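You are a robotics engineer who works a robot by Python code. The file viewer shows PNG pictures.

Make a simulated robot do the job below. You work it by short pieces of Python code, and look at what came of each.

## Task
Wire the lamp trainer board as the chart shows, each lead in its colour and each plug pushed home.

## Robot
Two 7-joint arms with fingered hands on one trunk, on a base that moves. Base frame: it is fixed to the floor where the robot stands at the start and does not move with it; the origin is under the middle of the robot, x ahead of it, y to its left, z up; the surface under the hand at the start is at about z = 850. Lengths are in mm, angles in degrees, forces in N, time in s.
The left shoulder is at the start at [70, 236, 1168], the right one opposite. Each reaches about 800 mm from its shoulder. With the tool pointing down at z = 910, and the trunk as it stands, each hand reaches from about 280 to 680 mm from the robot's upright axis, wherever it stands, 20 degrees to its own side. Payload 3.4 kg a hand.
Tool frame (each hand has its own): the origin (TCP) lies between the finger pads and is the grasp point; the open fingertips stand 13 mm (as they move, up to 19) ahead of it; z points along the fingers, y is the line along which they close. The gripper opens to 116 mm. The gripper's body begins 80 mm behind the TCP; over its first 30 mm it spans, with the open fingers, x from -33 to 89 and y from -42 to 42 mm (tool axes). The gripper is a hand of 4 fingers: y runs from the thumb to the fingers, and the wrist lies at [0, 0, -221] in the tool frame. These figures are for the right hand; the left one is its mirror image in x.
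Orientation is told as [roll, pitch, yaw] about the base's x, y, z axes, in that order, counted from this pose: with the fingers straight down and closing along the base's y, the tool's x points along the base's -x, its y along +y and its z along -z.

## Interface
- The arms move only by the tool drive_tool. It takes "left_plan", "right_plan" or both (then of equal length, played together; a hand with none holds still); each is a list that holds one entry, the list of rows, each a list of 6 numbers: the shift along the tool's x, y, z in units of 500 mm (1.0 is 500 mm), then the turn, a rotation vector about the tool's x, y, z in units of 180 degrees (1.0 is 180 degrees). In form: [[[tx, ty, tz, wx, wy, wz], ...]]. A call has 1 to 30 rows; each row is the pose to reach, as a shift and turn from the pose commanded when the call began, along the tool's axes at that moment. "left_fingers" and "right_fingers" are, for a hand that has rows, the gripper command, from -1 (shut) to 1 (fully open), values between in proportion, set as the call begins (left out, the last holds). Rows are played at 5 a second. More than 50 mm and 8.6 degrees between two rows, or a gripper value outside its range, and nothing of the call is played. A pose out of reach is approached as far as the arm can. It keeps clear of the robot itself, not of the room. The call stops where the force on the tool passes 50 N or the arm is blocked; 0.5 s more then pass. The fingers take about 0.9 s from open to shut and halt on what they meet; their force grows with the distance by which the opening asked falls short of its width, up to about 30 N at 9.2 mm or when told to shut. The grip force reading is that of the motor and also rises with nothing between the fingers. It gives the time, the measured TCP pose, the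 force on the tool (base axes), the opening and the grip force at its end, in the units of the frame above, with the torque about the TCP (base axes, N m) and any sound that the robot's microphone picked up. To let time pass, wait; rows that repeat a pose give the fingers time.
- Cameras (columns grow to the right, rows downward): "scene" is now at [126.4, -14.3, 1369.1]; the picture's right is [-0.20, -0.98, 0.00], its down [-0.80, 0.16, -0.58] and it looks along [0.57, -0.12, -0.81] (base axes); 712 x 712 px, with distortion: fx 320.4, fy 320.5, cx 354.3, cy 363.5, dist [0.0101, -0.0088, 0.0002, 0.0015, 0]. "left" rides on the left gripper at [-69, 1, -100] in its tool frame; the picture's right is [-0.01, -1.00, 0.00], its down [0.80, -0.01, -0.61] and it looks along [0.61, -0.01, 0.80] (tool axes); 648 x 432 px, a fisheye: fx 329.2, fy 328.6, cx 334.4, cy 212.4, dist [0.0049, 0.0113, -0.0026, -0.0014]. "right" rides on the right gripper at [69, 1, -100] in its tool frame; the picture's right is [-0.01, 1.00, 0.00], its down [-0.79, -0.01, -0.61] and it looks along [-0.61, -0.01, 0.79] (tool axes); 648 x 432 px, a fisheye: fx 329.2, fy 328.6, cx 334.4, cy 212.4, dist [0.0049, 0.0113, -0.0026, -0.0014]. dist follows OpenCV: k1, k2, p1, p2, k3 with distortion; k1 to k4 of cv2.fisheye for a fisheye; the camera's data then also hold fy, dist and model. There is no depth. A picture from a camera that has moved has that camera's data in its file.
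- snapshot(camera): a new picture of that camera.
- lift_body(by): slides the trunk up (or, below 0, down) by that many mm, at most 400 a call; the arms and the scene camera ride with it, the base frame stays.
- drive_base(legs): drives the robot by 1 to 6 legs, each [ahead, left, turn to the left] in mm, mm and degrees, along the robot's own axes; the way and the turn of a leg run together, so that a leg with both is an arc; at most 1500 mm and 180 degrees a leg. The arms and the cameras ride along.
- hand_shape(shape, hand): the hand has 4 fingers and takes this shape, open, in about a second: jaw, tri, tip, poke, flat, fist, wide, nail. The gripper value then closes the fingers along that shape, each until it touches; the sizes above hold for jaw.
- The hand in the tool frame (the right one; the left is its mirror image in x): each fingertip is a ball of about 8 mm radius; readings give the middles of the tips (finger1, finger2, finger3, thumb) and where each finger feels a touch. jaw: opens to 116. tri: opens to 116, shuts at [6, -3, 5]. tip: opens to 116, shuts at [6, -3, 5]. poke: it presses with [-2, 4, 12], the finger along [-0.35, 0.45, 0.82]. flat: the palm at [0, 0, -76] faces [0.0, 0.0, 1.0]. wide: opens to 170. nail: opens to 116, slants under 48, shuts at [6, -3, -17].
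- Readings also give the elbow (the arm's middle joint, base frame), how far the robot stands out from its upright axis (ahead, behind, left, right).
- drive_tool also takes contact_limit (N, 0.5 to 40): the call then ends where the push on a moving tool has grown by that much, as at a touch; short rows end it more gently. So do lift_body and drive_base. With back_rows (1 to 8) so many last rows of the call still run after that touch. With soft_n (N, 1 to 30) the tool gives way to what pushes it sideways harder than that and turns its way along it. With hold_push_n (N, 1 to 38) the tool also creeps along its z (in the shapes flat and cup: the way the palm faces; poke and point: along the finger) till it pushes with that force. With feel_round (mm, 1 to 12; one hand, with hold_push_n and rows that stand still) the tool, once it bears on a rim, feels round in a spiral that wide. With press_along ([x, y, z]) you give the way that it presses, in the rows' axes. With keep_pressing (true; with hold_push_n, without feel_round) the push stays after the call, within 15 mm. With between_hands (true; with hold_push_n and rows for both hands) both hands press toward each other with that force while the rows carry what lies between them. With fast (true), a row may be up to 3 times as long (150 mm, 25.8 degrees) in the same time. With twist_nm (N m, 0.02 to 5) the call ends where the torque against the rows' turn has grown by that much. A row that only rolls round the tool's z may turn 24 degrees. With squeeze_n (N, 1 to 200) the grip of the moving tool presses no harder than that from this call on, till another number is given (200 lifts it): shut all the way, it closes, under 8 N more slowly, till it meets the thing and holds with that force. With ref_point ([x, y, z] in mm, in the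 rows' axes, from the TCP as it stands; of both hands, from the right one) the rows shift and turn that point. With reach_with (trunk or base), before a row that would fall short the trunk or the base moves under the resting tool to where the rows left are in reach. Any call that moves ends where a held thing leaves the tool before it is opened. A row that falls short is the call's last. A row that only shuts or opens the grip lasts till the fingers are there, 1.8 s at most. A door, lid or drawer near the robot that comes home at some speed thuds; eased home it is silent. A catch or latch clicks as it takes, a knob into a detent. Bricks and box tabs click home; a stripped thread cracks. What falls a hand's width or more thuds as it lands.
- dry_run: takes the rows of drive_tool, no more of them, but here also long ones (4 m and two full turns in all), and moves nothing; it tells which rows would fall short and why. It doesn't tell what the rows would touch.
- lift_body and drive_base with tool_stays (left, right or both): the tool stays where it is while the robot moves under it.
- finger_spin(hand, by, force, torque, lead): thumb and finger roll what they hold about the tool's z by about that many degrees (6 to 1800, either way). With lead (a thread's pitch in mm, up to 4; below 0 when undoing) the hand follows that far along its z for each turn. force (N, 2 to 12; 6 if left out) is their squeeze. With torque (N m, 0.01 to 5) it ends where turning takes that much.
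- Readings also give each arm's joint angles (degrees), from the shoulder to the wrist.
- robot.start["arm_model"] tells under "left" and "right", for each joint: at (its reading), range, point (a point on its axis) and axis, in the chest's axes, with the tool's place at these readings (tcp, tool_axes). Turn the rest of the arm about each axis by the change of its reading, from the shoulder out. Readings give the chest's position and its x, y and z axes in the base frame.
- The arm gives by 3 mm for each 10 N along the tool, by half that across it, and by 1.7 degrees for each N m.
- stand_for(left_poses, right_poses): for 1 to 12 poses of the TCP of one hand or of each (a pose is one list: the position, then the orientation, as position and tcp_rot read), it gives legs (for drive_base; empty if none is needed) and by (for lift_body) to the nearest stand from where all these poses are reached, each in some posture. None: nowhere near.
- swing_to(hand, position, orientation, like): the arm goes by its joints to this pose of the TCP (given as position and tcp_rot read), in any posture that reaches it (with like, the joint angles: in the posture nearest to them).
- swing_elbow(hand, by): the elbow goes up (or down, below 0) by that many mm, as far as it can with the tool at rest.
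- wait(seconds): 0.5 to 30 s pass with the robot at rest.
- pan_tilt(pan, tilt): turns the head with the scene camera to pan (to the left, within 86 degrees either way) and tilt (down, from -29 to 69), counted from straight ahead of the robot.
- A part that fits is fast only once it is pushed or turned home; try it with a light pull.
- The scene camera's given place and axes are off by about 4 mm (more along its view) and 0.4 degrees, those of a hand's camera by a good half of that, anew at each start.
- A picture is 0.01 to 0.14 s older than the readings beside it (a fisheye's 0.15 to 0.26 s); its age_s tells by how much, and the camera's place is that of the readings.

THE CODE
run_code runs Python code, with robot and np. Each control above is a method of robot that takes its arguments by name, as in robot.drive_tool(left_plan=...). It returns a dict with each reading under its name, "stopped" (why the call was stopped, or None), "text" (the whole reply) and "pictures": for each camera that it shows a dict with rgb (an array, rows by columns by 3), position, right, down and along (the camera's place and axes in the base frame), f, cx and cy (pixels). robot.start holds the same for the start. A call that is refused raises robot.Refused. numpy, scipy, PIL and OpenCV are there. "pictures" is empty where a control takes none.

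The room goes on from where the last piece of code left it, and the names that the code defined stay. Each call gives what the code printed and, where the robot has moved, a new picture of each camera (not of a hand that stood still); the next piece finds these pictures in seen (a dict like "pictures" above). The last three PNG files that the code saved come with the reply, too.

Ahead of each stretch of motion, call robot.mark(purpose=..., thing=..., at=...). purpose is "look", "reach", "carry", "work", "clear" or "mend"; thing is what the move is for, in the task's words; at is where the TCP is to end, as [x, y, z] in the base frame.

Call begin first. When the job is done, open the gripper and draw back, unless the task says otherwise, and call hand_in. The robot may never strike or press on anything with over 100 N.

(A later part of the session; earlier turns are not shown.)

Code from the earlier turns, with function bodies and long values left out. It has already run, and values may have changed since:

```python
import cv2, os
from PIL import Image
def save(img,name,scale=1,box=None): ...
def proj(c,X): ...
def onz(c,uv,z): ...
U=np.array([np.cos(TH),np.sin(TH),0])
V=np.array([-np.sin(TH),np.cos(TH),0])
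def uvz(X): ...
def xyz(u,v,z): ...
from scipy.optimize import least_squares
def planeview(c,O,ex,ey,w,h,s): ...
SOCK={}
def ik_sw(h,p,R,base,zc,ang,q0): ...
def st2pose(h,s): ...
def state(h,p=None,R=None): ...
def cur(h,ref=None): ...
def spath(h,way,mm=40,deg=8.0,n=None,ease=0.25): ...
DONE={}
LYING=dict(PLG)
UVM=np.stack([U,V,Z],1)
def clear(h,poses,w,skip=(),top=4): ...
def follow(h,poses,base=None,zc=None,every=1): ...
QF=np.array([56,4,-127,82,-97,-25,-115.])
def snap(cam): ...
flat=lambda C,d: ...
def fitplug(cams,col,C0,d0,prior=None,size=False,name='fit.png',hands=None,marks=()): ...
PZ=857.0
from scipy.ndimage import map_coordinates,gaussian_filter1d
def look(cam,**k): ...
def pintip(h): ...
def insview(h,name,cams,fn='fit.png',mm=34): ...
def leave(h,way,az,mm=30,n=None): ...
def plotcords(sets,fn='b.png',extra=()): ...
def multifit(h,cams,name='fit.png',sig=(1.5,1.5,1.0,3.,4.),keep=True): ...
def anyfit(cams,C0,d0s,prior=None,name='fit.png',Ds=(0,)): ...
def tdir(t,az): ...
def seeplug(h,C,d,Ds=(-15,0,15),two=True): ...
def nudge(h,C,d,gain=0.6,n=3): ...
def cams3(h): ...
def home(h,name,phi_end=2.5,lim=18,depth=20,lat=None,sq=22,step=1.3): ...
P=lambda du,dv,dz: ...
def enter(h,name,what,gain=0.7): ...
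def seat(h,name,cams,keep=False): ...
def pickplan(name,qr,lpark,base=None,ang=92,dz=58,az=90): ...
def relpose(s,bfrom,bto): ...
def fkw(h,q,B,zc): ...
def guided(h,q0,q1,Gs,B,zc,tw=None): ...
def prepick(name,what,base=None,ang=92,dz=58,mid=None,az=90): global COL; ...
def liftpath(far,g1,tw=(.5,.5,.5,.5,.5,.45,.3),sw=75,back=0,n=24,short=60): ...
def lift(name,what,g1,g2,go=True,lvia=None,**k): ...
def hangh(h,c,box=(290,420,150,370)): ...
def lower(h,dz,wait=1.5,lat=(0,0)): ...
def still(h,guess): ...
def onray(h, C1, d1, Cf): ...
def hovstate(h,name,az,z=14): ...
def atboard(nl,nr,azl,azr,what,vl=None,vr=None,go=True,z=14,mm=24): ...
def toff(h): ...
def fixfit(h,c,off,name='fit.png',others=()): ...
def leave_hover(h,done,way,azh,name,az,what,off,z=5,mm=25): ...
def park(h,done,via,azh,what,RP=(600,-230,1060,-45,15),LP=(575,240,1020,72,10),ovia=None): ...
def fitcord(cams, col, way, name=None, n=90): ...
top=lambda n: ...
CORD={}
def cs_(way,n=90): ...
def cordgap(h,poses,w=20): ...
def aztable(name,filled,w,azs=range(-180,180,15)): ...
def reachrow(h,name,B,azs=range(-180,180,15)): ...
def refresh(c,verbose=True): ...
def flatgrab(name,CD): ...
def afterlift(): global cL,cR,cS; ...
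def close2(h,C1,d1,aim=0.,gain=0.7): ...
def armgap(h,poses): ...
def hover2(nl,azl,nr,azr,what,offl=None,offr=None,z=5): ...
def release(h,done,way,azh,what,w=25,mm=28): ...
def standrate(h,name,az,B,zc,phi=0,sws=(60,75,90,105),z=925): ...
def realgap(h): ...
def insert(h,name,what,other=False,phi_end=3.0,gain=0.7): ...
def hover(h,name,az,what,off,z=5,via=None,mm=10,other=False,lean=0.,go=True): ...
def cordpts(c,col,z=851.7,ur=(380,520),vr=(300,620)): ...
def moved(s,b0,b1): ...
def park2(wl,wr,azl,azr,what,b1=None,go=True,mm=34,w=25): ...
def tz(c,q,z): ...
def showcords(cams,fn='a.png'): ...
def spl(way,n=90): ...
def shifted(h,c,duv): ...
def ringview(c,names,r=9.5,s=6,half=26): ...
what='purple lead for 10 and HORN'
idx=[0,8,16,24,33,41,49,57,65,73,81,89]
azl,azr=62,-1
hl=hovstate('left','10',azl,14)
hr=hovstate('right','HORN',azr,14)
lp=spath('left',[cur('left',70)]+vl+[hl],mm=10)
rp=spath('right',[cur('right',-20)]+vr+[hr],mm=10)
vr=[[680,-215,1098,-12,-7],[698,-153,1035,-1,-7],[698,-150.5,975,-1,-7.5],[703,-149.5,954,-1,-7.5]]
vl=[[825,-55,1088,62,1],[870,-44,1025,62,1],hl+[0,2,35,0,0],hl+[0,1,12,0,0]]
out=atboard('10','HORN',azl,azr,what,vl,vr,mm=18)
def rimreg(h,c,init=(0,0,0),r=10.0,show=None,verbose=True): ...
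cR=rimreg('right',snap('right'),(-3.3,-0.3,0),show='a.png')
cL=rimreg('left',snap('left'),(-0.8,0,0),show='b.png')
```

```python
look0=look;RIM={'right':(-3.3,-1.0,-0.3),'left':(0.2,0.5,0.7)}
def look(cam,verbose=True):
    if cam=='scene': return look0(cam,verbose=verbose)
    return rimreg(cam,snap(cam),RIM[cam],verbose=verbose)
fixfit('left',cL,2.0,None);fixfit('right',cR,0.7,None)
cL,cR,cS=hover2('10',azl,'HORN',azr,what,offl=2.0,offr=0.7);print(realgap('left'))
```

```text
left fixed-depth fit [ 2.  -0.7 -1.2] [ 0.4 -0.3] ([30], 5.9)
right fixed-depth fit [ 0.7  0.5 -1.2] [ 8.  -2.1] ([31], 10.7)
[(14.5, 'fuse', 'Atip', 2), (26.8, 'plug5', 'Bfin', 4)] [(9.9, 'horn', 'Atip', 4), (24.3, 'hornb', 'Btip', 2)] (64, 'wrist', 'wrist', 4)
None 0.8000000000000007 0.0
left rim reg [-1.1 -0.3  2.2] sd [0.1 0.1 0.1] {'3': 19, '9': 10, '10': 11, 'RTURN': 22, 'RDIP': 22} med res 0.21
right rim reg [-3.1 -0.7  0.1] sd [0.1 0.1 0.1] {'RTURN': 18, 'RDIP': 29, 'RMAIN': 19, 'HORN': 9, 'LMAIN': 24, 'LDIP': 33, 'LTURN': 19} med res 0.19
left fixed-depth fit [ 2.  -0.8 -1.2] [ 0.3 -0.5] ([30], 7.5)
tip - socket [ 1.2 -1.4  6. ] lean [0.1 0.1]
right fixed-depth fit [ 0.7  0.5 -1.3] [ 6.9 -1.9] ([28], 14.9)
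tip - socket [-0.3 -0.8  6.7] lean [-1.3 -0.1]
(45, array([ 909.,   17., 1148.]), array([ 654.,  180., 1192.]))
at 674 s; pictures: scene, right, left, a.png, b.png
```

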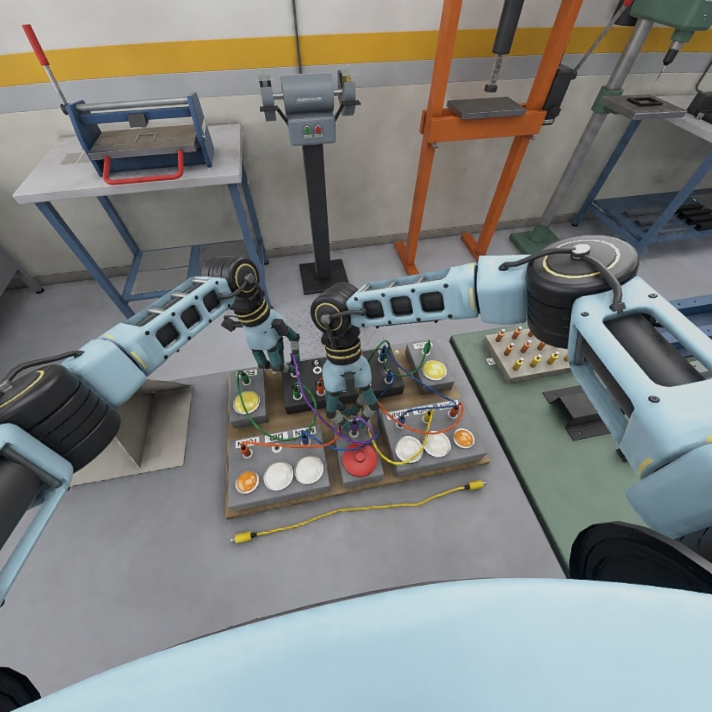

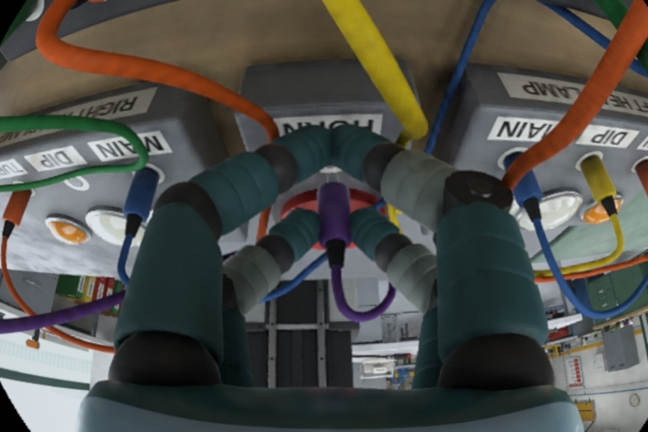

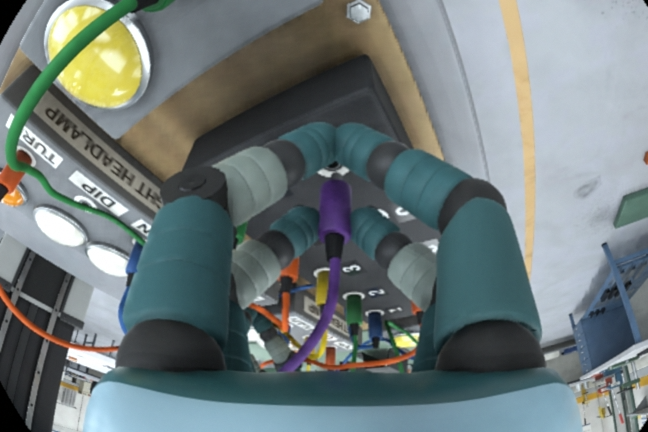

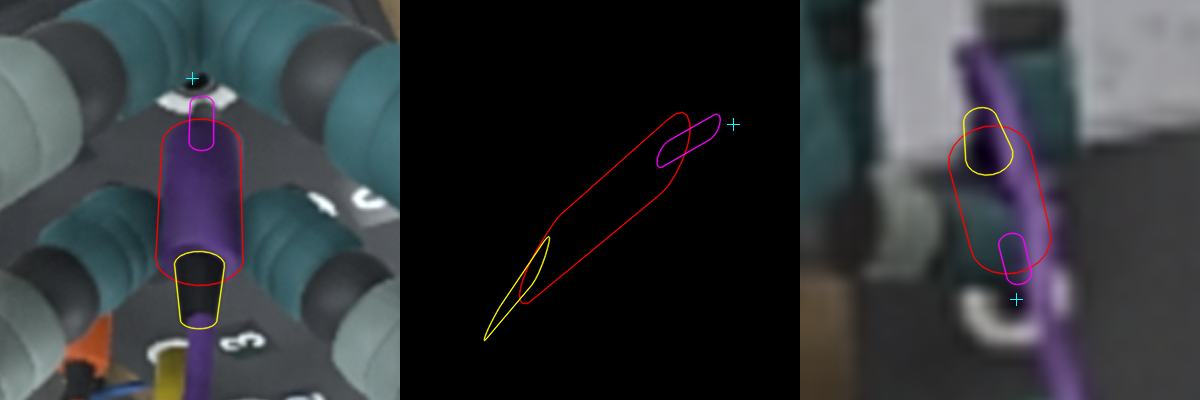

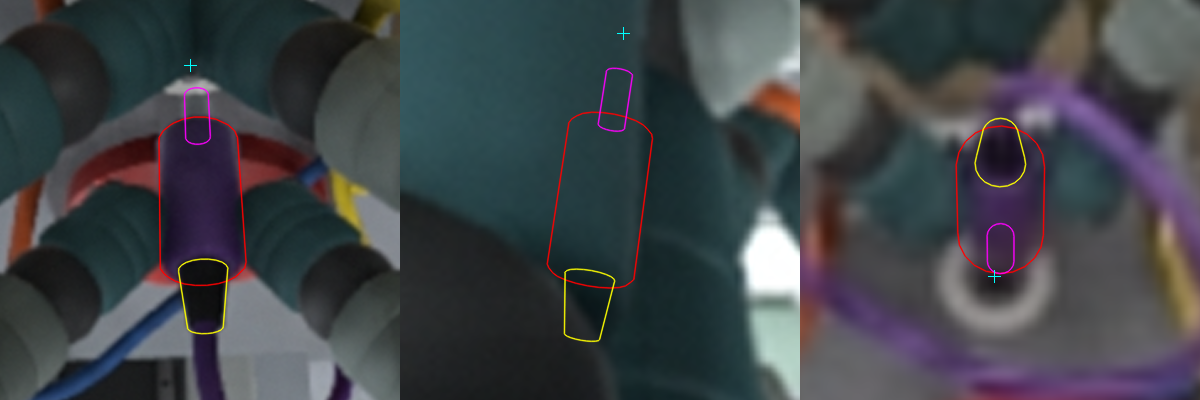

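```python
what='purple lead, plug for socket 10'
ok=insert('left','10',what,other=False,phi_end=3,gain=0.55);print(realgap('left'))
```

```text
stopped stopped in row 9 (left hand): the force on the tool changed by as much as was asked; the commanded pose now lies on the row's line, as far along as the tool got clock 676.6 base [328.2 -74.2 -16.2] chest z 1290.7
left [871.  -49.7 924.9  61.7  -0.2] F [0.2 0.2 0.1] w 4.2 g 8.1 q [66.5, 9.9, -74.2, 48.6, -99.7, 81.2, 6.9] el [ 651.  180. 1188.] tips [[-19.3, 5.0, 3.7], [19.3, 10.4, 3.9], [19.1, -13.3, 3.6], [-18.6, -6.6, 3.8]]
  > left_touch: [-, [18.3, 5.2, 4.1], [18.3, -8.1, 4.1], -]
  > right_touch: [-, [-17.8, 7.1, 5.4], [-19.6, -5.9, 4.9], -]
  > stops so far: 1
  > stopped in row 9 (left hand): the force on the tool changed by as much as was asked; the commanded pose now lies on the row's line, as far along as the tool got
left rim reg [0.2 0.5 0.4] sd [0.1 0.1 0.1] {'3': 26, '4': 9, '5': 6, '10': 13, 'RTURN': 35, 'RDIP': 23} med res 0.15
tip - socket [ 0.2 -0.4 -2.6]
left multi [ 1.9 -0.4 -1.6] [ 1.5 -0. ] ([30], 4.8)
hold point to axis [0.3 0.2 0. ] tip [-0.1  0.4 -2.3]
stopped stopped in row 15 (left hand): the force on the tool changed by as much as was asked; the commanded pose now lies on the row's line, as far along as the tool got clock 680.0 base [328.2 -74.2 -16.2] chest z 1290.6
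left [871.6 -50.1 916.4  61.8   2.3] F [-1.   0.7  2.8] w 5.0 g 22.0 q [66.6, 9.0, -75.8, 48.4, -101.4, 80.5, 8.3] el [ 650.  175. 1187.] tips [[-19.0, 4.3, 4.4], [18.7, 10.0, 4.0], [19.3, -12.4, 3.6], [-17.9, -4.9, 3.4]]
  > left_touch: [-, [17.8, 5.9, 4.1], [17.3, -6.7, 3.2], -]
  > right_touch: [-, [-18.1, 7.7, 5.6], [-18.6, -6.7, 4.5], -]
  > heard: snap
  > stops so far: 1
  > stopped in row 15 (left hand): the force on the tool changed by as much as was asked; the commanded pose now lies on the row's line, as far along as the tool got
left rim reg [ 0.1 -0.1  0.6] sd [0.1 0.1 0.1] {'3': 28, '8': 13, '4': 16, '5': 12, '10': 1, 'RTURN': 27, 'RDIP': 25, 'RMAIN': 7} med res 0.25
G over face 17.4923134590872
snap True
(45, array([ 904.,    9., 1134.]), array([ 650.,  175., 1187.]))
at 680 s; pictures: scene, left, b.png, fit.png, a.png
```

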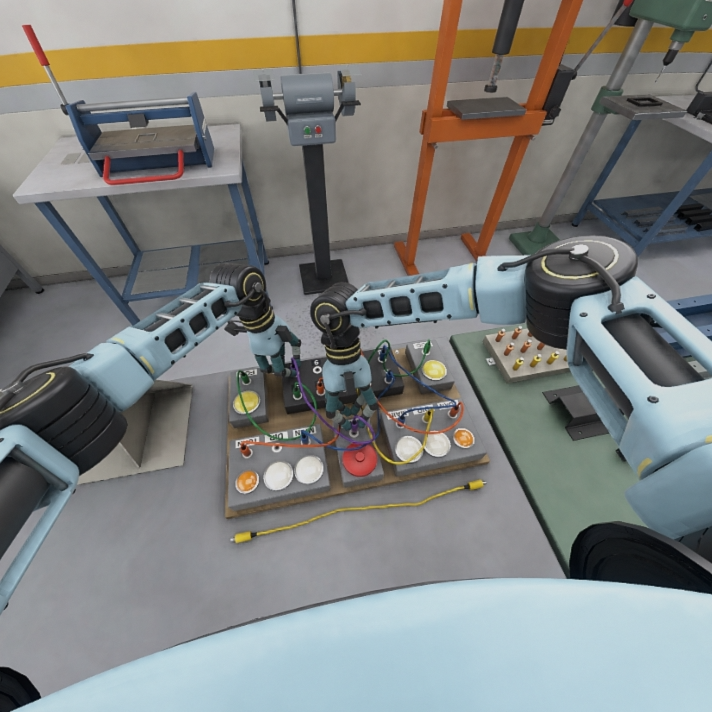

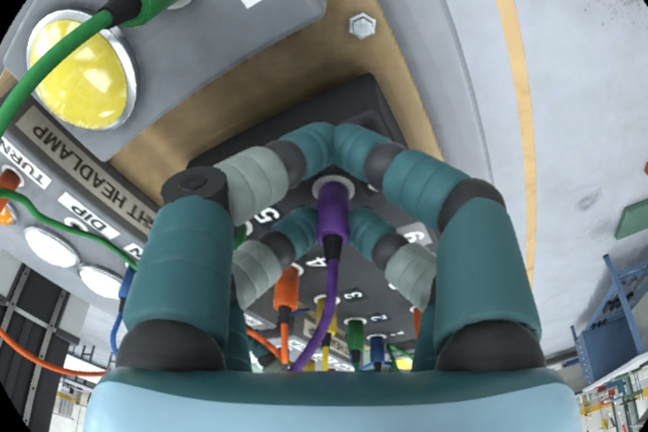

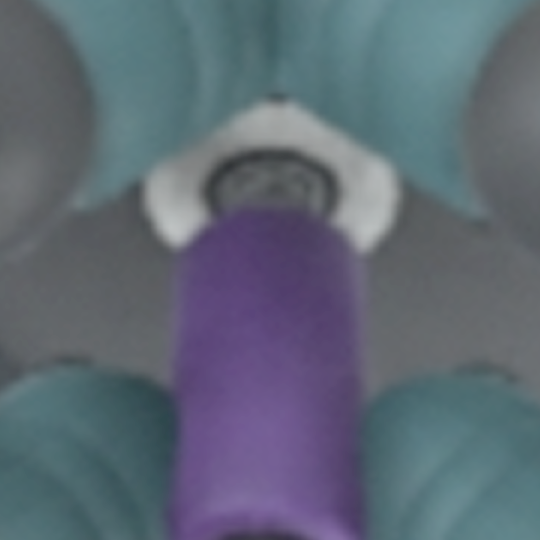

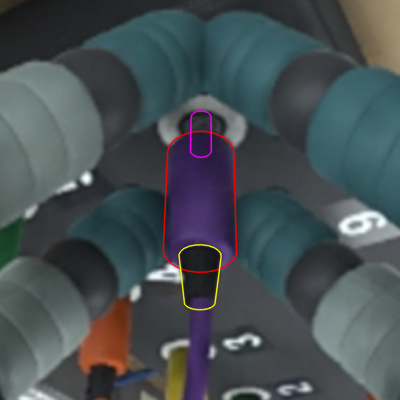

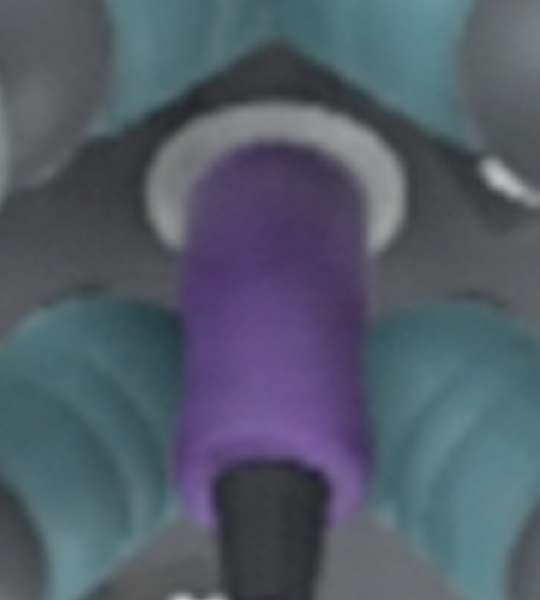

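```python
DONE['10']='p';what='purple lead, plug for HORN'
cR=look('right');cS=look('scene',verbose=False);print(toff('right'));fixfit('right',cR,0.6,None);e=insview('right','HORN',[cR,cS],fn='c.png')
if np.hypot(e[0],e[1])<3: ok=insert('right','HORN',what,other=False,phi_end=3,gain=0.7)
```

```text
right rim reg [-3.  -0.6 -0.3] sd [0.1 0.1 0.1] {'RTURN': 22, 'RDIP': 29, 'RMAIN': 20, 'HORN': 6, 'LMAIN': 29, 'LDIP': 34, 'LTURN': 19} med res 0.18
0.6499999999999986
right fixed-depth fit [ 0.6  0.6 -1.2] [ 7. -2.] ([26], 4.9)
tip - socket [-0.7 -1.5  5.3] lean [-1.1  0.1]
stopped stopped in row 9 (right hand): the force on the tool changed by as much as was asked; the commanded pose now lies on the row's line, as far along as the tool got clock 682.7 base [328.  -74.2 -16.2] chest z 1290.8
right [ 711.5 -147.1  926.5   -0.7   -8.2] F [-0.1 -0.1  1.5] w 3.3 g 7.9 q [84.0, 18.2, -111.6, 79.3, -71.6, 79.0, -32.8] el [ 662. -371. 1254.] tips [[18.8, 4.4, 3.8], [-18.5, 12.7, 5.5], [-18.7, -12.3, 5.1], [19.1, -5.6, 2.6]]
  > left_touch: [-, [18.0, 5.7, 3.8], [16.8, -7.2, 2.9], -]
  > right_touch: [-, [-18.1, 7.8, 5.0], [-18.8, -6.7, 5.1], -]
  > stops so far: 1
  > stopped in row 9 (right hand): the force on the tool changed by as much as was asked; the commanded pose now lies on the row's line, as far along as the tool got
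right rim reg [-3.2 -0.8 -0.2] sd [0.1 0.1 0.1] {'5': 15, 'RTURN': 27, 'RDIP': 26, 'RMAIN': 9, 'HORN': 1, 'LMAIN': 33, 'LDIP': 10} med res 0.24
tip - socket [ 0.9 -0.4 -3.4]
right multi [ 0.4  0.4 -1.4] [ 5.9 -3.6] ([24], 11.5)
hold point to axis [-1.3  0.2  0. ] tip [ 0.1  0.7 -3.2]
stopped stopped in row 15 (right hand): the force on the tool changed by as much as was asked; the commanded pose now lies on the row's line, as far along as the tool got clock 686.3 base [328.2 -74.2 -16.2] chest z 1290.7
right [ 707.5 -148.3  917.8   -0.8    2.3] F [ 0.4 -0.1  4.5] w 4.5 g 22.4 q [87.2, 21.6, -114.4, 91.5, -81.6, 70.9, -22.4] el [ 657. -391. 1266.] tips [[19.2, 5.4, 2.9], [-18.5, 12.7, 5.5], [-19.1, -9.4, 4.0], [19.5, -4.6, 2.8]]
  > left_touch: [-, [18.0, 6.2, 4.3], [17.1, -6.4, 3.0], -]
  > right_touch: [-, [-17.9, 8.3, 4.3], [-19.3, -5.6, 4.4], -]
  > heard: snap
  > stops so far: 1
  > stopped in row 15 (right hand): the force on the tool changed by as much as was asked; the commanded pose now lies on the row's line, as far along as the tool got
right rim reg [-2.3 -1.9 -2. ] sd [0.1 0.1 0.1] {'RTURN': 14, 'RDIP': 30, 'RMAIN': 8, 'LMAIN': 15, 'LDIP': 32} med res 0.29
G over face 16.46766790164463
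snap True
at 686 s; pictures: scene, right, b.png, fit.png, a.png
```

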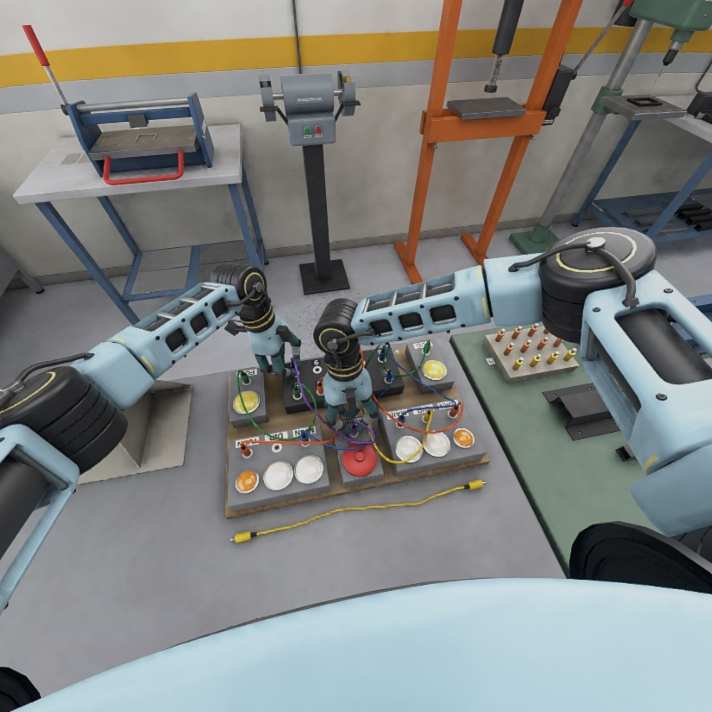

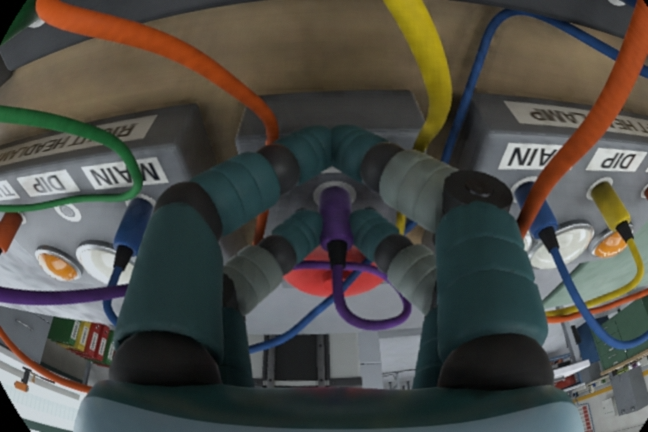

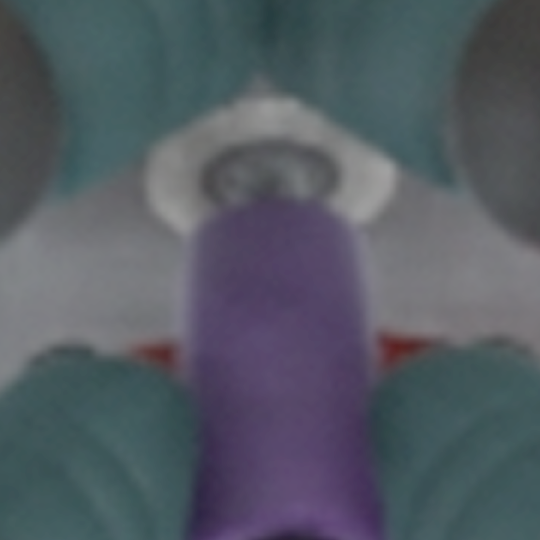

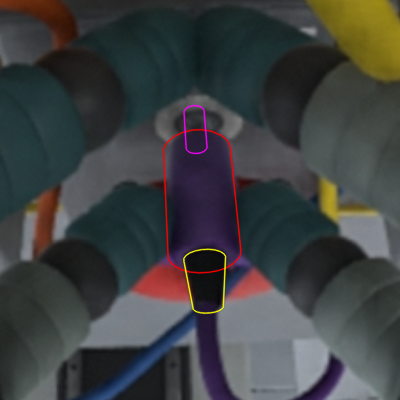

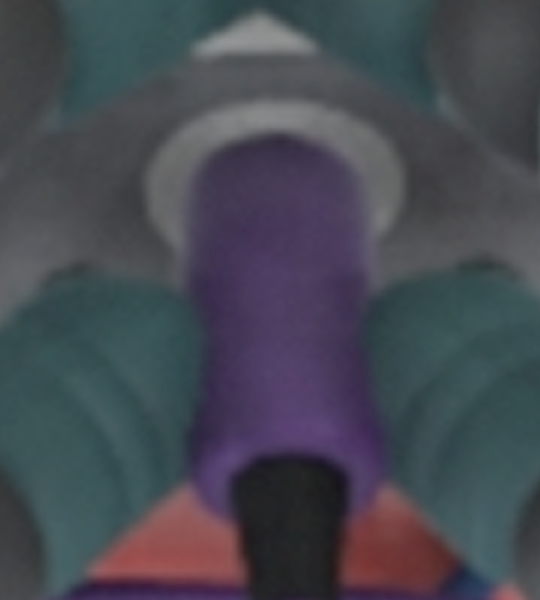

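```python
DONE['HORN']='p';cS=look('scene')
print(cordpts(cS,'y',ur=(530,605),vr=(-340,70)))
for k in('yB_L','yB_R'):
    C,d=fitplug([cS],'y',xyz(*LYING[k][:2],PZ),V*(1 if k[-1]=='L' else -1),prior=flat,name=None);print(k,uvz(C),uvz(d))
im=planeview(cS,xyz(660,160,852),-V,-U,600,200,2.5);Image.fromarray(im).save('a.png')
zc=1290
for az in (90,75,65,55):
  for B in [(240,-150,0),(200,-140,0),(250,-100,-15),(230,-90,-20)]:
    p,R=st2pose('right',[548,55,858,az,90]);o=[]
    for sw in (75,92,105):
        x=ik_sw('right',p,R,B,zc,sw,QF);o.append(None if x is None else (round(x[1]),x[0].round().astype(int).tolist(),x[2].round().astype(int).tolist()))
    print(az,B,o[1],[None if x is None else x[0] for x in o])
```

```text
scene reg ['9', 'RDIP'] [ 0.1  0.1 -0.1] [0.01, 0.01, -0.0] res 0.3
[(-340, 577.0), (-320, 577.3), (-300, 575.1), (-280, 572.8), (-260, 569.6), (-240, 566.0), (-220, 569.2), (-200, 571.6), (-180, 574.1), (-160, 576.5), (-140, 578.6), (-120, 582.3), (-100, 584.6), (-80, 583.7), (-60, 581.2), (-40, 578.2), (-20, 576.2), (0, 574.8), (20, 575.0), (40, 574.6), (60, 575.2)]
yB_L [574.4  77.9 857. ] [ 0.  1. -0.]
yB_R [ 576.1 -359.   857. ] [ 0. -1.  0.]
90 (240, -150, 0) (25, [57, 6, -122, 78, -116, -22, -95], [533, -392, 1129]) [14, 25, 14]
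90 (200, -140, 0) (27, [57, 8, -118, 72, -137, -23, -75], [492, -387, 1128]) [-10, 27, 18]
90 (250, -100, -15) (17, [57, 0, -124, 74, -147, -24, -67], [476, -382, 1129]) [-13, 17, 13]
90 (230, -90, -20) (2, [56, -5, -122, 65, -162, -30, -52], [435, -366, 1127]) [-4, 2, 14]
75 (240, -150, 0) (18, [58, 3, -129, 85, -67, -35, -136], [534, -381, 1131]) [29, 18, 9]
75 (200, -140, 0) (23, [57, 7, -124, 81, -78, -29, -127], [494, -385, 1130]) [35, 23, 13]
75 (250, -100, -15) (17, [58, 0, -130, 83, -86, -27, -121], [477, -384, 1130]) [30, 17, 8]
75 (230, -90, -20) (19, [57, -3, -128, 77, -105, -23, -104], [434, -378, 1129]) [26, 19, 10]
65 (240, -150, 0) (14, [58, -1, -133, 87, -51, -49, -144], [533, -359, 1131]) [19, 14, 5]
65 (200, -140, 0) (19, [58, 3, -128, 84, -57, -41, -140], [494, -369, 1130]) [22, 19, 9]
65 (250, -100, -15) (13, [58, -3, -134, 87, -63, -39, -139], [480, -371, 1131]) [25, 13, 5]
65 (230, -90, -20) (15, [58, -4, -132, 82, -72, -32, -131], [436, -371, 1130]) [25, 15, 7]
55 (240, -150, 0) (10, [58, -8, -137, 87, -39, -62, -146], [527, -330, 1131]) [17, 10, 2]
55 (200, -140, 0) (15, [58, -2, -132, 85, -44, -55, -145], [492, -344, 1131]) [17, 15, 6]
55 (250, -100, -15) (9, [58, -8, -138, 88, -48, -53, -145], [481, -346, 1131]) [18, 9, 1]
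55 (230, -90, -20) (11, [58, -9, -136, 84, -54, -45, -142], [439, -353, 1131]) [21, 11, 3]
at 686 s; pictures: a.png
```

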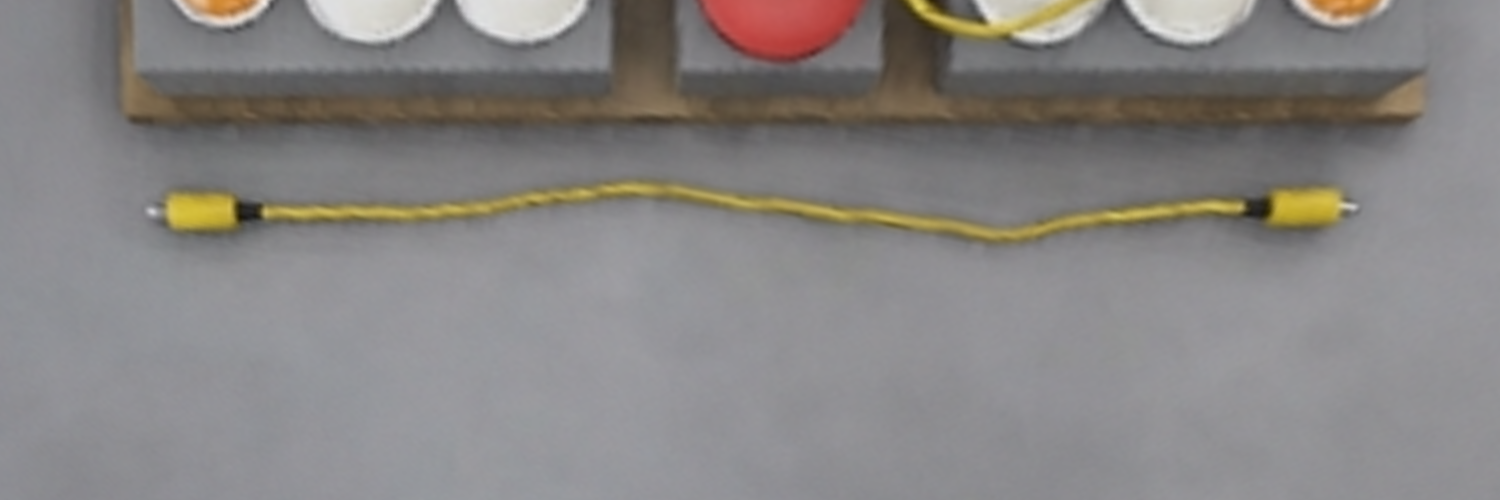

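```python
wl=[[884,-32,1000,63,2],[860,-22,1055,75,2],[820,-20,1072,86,2]]
wr=[[728,-148,1005,-1,2],[665,-105,1062,0,-5],[565,-22,1015,0,-13],[549,-8,925,0,-14],[556,-8,872,0,-14]]
park2(wl,wr,62,-1,what,go=False,mm=30)
a=leave('right',wr,-1,mm=12);print(clear('right',a[12:],25,top=6));print([(int(state('right',*p)[2]),cordgap('right',[p],25)['o4']) for p in a[-16:]])
```

```text
19 [(6.1, 'plug10', 'Btip', 0), (14.2, 'fuse', 'Atip', 0), (20.1, 'fogR', 'Atip', 0)] [(-10.1, 'hlR', 'Aprox', 16), (-6.7, 'lamp3', 'cam', 16), (-5.8, 'lamp-52', 'Aprox', 16)] (37, 'Bfin', 'wrist', 18) 43 every row is in reach
end q [ 72.  32. -68.  93. -97.  93.  54.] elbow [ 638.  282. 1226.] maxerr 0.0 min margin 22 low elbow 1188
end q [  74.   -2. -117.   81.  -71.   66.  -14.] elbow [ 656. -275. 1204.] maxerr 0.0 min margin 21 low elbow 1204
{'y3': (122, 'Btip'), 'b1': (134, 'Bfin'), 'g2': (161, 'Btip'), 'o4': (76, 'Btip'), 'o7': (147, 'Btip'), 'g5': (24, 'Afin')} {'y3': (-2, 'Atip'), 'b1': (27, 'cam'), 'g2': (27, 'Afin'), 'o4': (-13, 'cam'), 'o7': (10, 'Afin'), 'g5': (13, 'cam')}
NOT MOVED
[(-10.1, 'hlR', 'Aprox', 30), (-6.7, 'lamp3', 'cam', 30), (-5.8, 'lamp-52', 'Aprox', 30), (-3.9, 'table', 'Atip', 30), (1.8, 'plate', 'Afin', 30), (4.9, 'lamp58', 'Aprox', 30)]
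[(1030, (46, 'Atip')), (1023, (49, 'Afin')), (1015, (50, 'Afin')), (1004, (48, 'Afin')), (993, (36, 'cam')), (982, (24, 'cam')), (971, (12, 'cam')), (959, (1, 'cam')), (948, (-10, 'cam')), (936, (-12, 'cam')), (924, (-12, 'cam')), (912, (-12, 'cam')), (900, (-2, 'cam')), (889, (-2, 'neck')), (877, (-7, 'neck')), (872, (-11, 'neck'))]
at 686 s; pictures: scene
```

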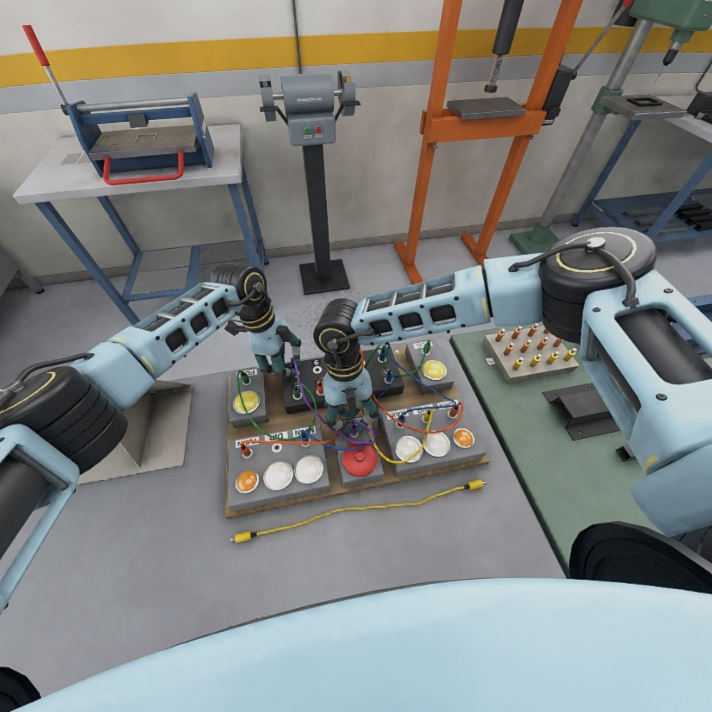

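```python
wr=[[728,-148,1005,-1,3],[665,-105,1062,0,9],[560,-22,1015,0,15],[543,-8,925,0,15],[556,-8,870,0,14]]
park2(wl,wr,62,-1,what,go=False,mm=30)
a=leave('right',wr,-1,mm=12);print(clear('right',a[12:],25,top=6));print([(int(state('right',*p)[2]),cordgap('right',[p],25)['o4']) for p in a[-16:]])
print(clear('right',[st2pose('right',[553,-8,858.2,0,14])],25,top=6),cordgap('right',[st2pose('right',[553,-8,858.2,0,14])],25))
print(follow('right',a+[st2pose('right',[u,-8,858,0,14]) for u in (556,530,500,475)]))
```

```text
19 [(6.1, 'plug10', 'Btip', 0), (14.2, 'fuse', 'Atip', 0), (20.1, 'fogR', 'Atip', 0)] [(6.4, 'plate', 'Atip', 16), (11.8, 'table', 'Atip', 16), (12.9, 'hlR', 'Afin', 16)] (75, 'wrist', 'wrist', 2) 43 every row is in reach
end q [ 72.  32. -68.  93. -97.  93.  54.] elbow [ 638.  282. 1226.] maxerr 0.0 min margin 22 low elbow 1188
end q [  86.   -8. -124.  103. -101.   58.   25.] elbow [ 664. -251. 1259.] maxerr 0.0 min margin 15 low elbow 1259
{'y3': (122, 'Btip'), 'b1': (134, 'Bfin'), 'g2': (161, 'Btip'), 'o4': (76, 'Btip'), 'o7': (147, 'Btip'), 'g5': (24, 'Afin')} {'y3': (-3, 'Atip'), 'b1': (46, 'Btip'), 'g2': (28, 'Afin'), 'o4': (-7, 'Atip'), 'o7': (11, 'Afin'), 'g5': (47, 'Atip')}
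NOT MOVED
[(6.4, 'plate', 'Atip', 31), (11.8, 'table', 'Atip', 31), (12.9, 'hlR', 'Afin', 31), (19.8, 'lamp-52', 'Afin', 31), (23.4, 'lamp58', 'Afin', 31), (23.8, 'lamp3', 'Atip', 31)]
[(1027, (57, 'Atip')), (1020, (59, 'Atip')), (1011, (60, 'Atip')), (1000, (60, 'Atip')), (989, (62, 'Atip')), (978, (64, 'Afin')), (967, (65, 'Afin')), (955, (57, 'cam')), (943, (48, 'cam')), (932, (38, 'cam')), (920, (30, 'cam')), (908, (21, 'cam')), (897, (13, 'cam')), (886, (7, 'cam')), (875, (4, 'cam')), (870, (1, 'cam'))]
[(0.0, 'table', 'Atip', 0), (8.8, 'plate', 'Afin', 0), (14.3, 'hlR', 'Afin', 0), (21.8, 'lamp-52', 'Aprox', 0), (25.8, 'lamp58', 'Afin', 0), (26.8, 'lamp3', 'Atip', 0)] {'y3': (132, 'Afin'), 'b1': (58, 'cam'), 'g2': (230, 'cam'), 'o4': (5, 'cam'), 'o7': (199, 'cam'), 'g5': (66, 'cam')}
end q [  83.  -15. -127.  109. -110.   60.   42.] elbow [ 652. -219. 1241.] maxerr 0.0 min margin 8 low elbow 1241
at 686 s; pictures: scene
```

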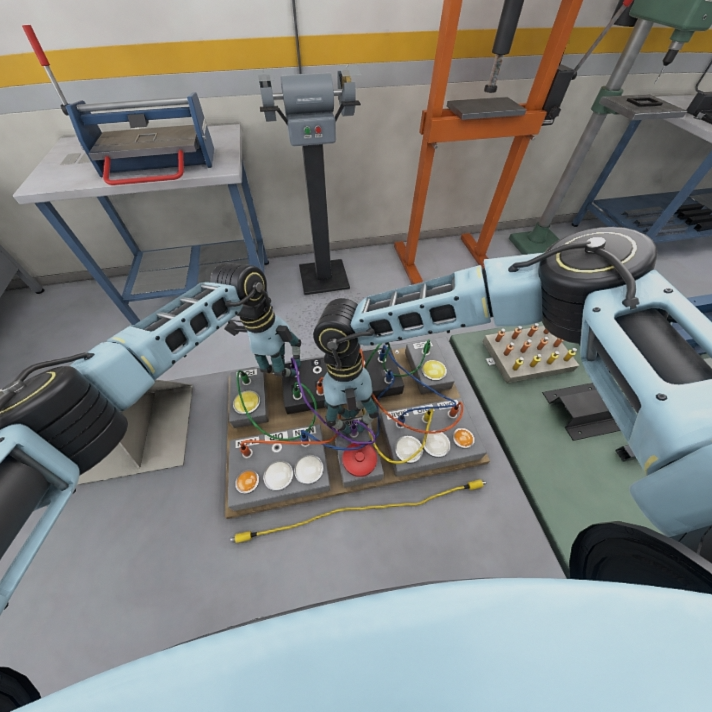

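```python
what='purple lead, plugs in 10 and HORN'
wr=[[728,-148,1000,-1,3],[700,-135,1055,0,7]]
if park2(wl,wr,62,-1,what,mm=24):
    cS=look('scene');cL=look('left');cR=look('right');VIEW6=(cS,cR,cL);save(cS['rgb'],'s.png',4,(210,310,510,550));print(realgap('left'))
```

```text
11 [(11.5, 'plug10', 'Btip', 0), (24.3, 'fuse', 'Atip', 0), (24.4, 'fogR', 'Atip', 0)] [(9.3, 'plugHORN', 'Btip', 0), (25.2, 'horn', 'Atip', 0), (32.0, 'fuse', 'Atip', 0)] (70, 'Bfin', 'Afin', 10) 43 every row is in reach
end q [ 72.  32. -68.  93. -97.  93.  54.] elbow [ 638.  282. 1226.] maxerr 0.0 min margin 22 low elbow 1188
end q [ 102.   28. -106.  106.  -74.   80.  -16.] elbow [ 648. -415. 1337.] maxerr 0.0 min margin 33 low elbow 1266
{'y3': (127, 'Btip'), 'b1': (142, 'Btip'), 'g2': (164, 'Btip'), 'o4': (80, 'Btip'), 'o7': (150, 'Btip'), 'g5': (36, 'Afin')} {'y3': (-8, 'Bfin'), 'b1': (43, 'Bfin'), 'g2': (24, 'Aprox'), 'o4': (-7, 'Afin'), 'o7': (-3, 'Afin'), 'g5': (33, 'Afin')}
stopped None clock 689.2 base [328.2 -74.2 -16.2] chest z 1288.4
left [ 822.1  -20.3 1070.3   85.9    2.1] F [0.8 0.1 0.1] w 24.5 g 0.1 q [72.9, 31.7, -68.2, 92.4, -96.7, 92.3, 53.3] el [ 635.  283. 1229.] tips [[-19.5, 20.2, 4.0], [19.7, 20.5, 5.0], [19.2, -20.6, 4.4], [-18.2, -20.5, 5.5]]
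right [ 699.1 -137.1 1051.6    0.2    7.6] F [ 0.   0.2 -0.2] w 25.0 g 0.0 q [102.8, 28.3, -106.1, 107.2, -74.8, 79.1, -15.3] el [ 643. -417. 1338.] tips [[18.9, 19.3, 5.6], [-19.1, 21.1, 4.2], [-19.3, -20.3, 4.3], [18.9, -21.2, 4.8]]
  > stops so far: 1
scene no sockets seen
left few rim points
right rim reg [-3.6 -0.7 -0. ] sd [0.6 0.1 1.5] {'HORN': 32} med res 0.10
(95, array([ 827.,   48., 1286.]), array([ 635.,  283., 1229.]))
at 689 s; pictures: scene, right, left, s.png
```

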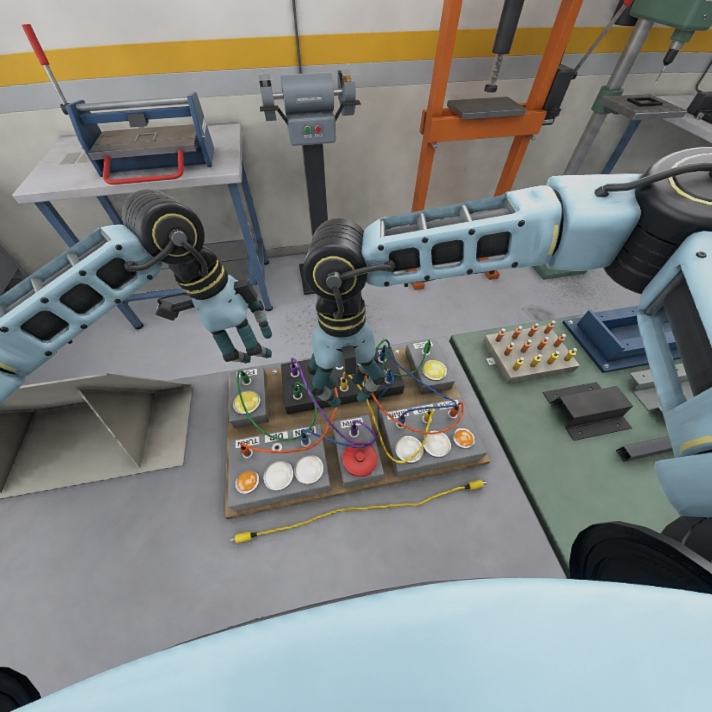

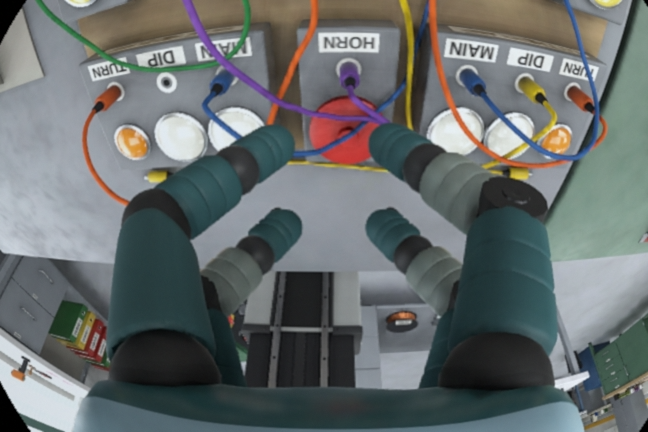

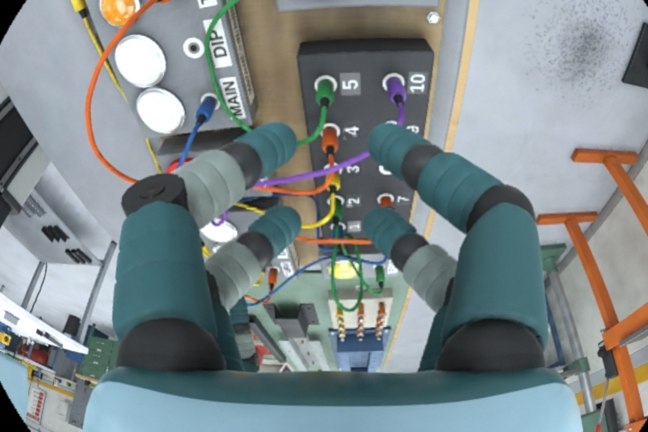

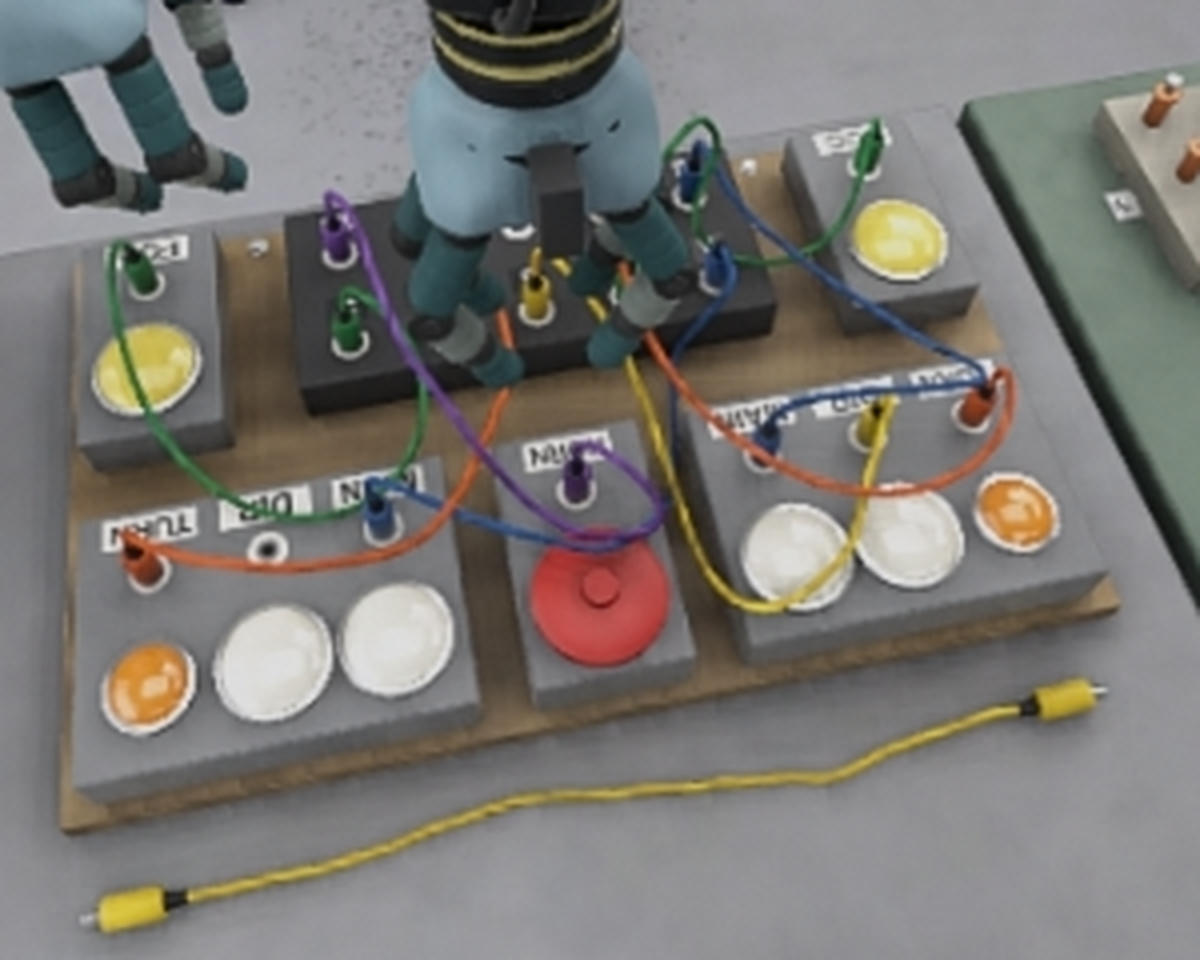

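```python
def tz6(q,z): return uvz(onz(cS,(210+q[0]/4,310+q[1]/4),z))
way=[[814,-98,937],[808,-105,960],tz6((505,370),945),tz6((475,460),950),tz6((430,530),975),tz6((330,568),1000),tz6((220,560),1000),tz6((140,535),975),[708,58,937]]
CORD['o4']=fitcord([cS,cL,cR],'o',way)
way=[[872,-47,937],tz6((335,195),968),tz6((385,300),975),tz6((460,425),965),tz6((550,530),955),tz6((630,535),960),tz6((660,500),970),tz6((600,450),968),[708,-148,937]]
CORD['p10']=fitcord([cS,cL,cR],'p',way)
CORD['g5']=fitcord([cS,cL,cR],'g',CORD['g5'][idx])
showcords([cS,cL],'a.png');showcords([cR],'c.png');plotcords([CORD[k] for k in('o4','p10','g5','y3')])
```

```text
o len 456 [[814, -98, 937], [791, -131, 944], [774, -125, 949], [742, -123, 947], [744, -119, 952], [659, -21, 999], [666, 8, 998], [667, 10, 1002], [680, 34, 986], [696, 51, 965]]
p len 343 [[872, -47, 937], [854, -52, 974], [820, -58, 994], [789, -72, 992], [758, -77, 988], [731, -101, 994], [707, -137, 976], [698, -162, 953], [698, -161, 952], [698, -161, 954]]
g len 385 [[814, -48, 937], [806, -68, 936], [760, -79, 921], [729, -64, 911], [717, -26, 903], [724, 5, 910], [744, 31, 925], [775, 49, 937], [815, 57, 962], [850, 59, 961]]
at 689 s; pictures: a.png, c.png, b.png
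```

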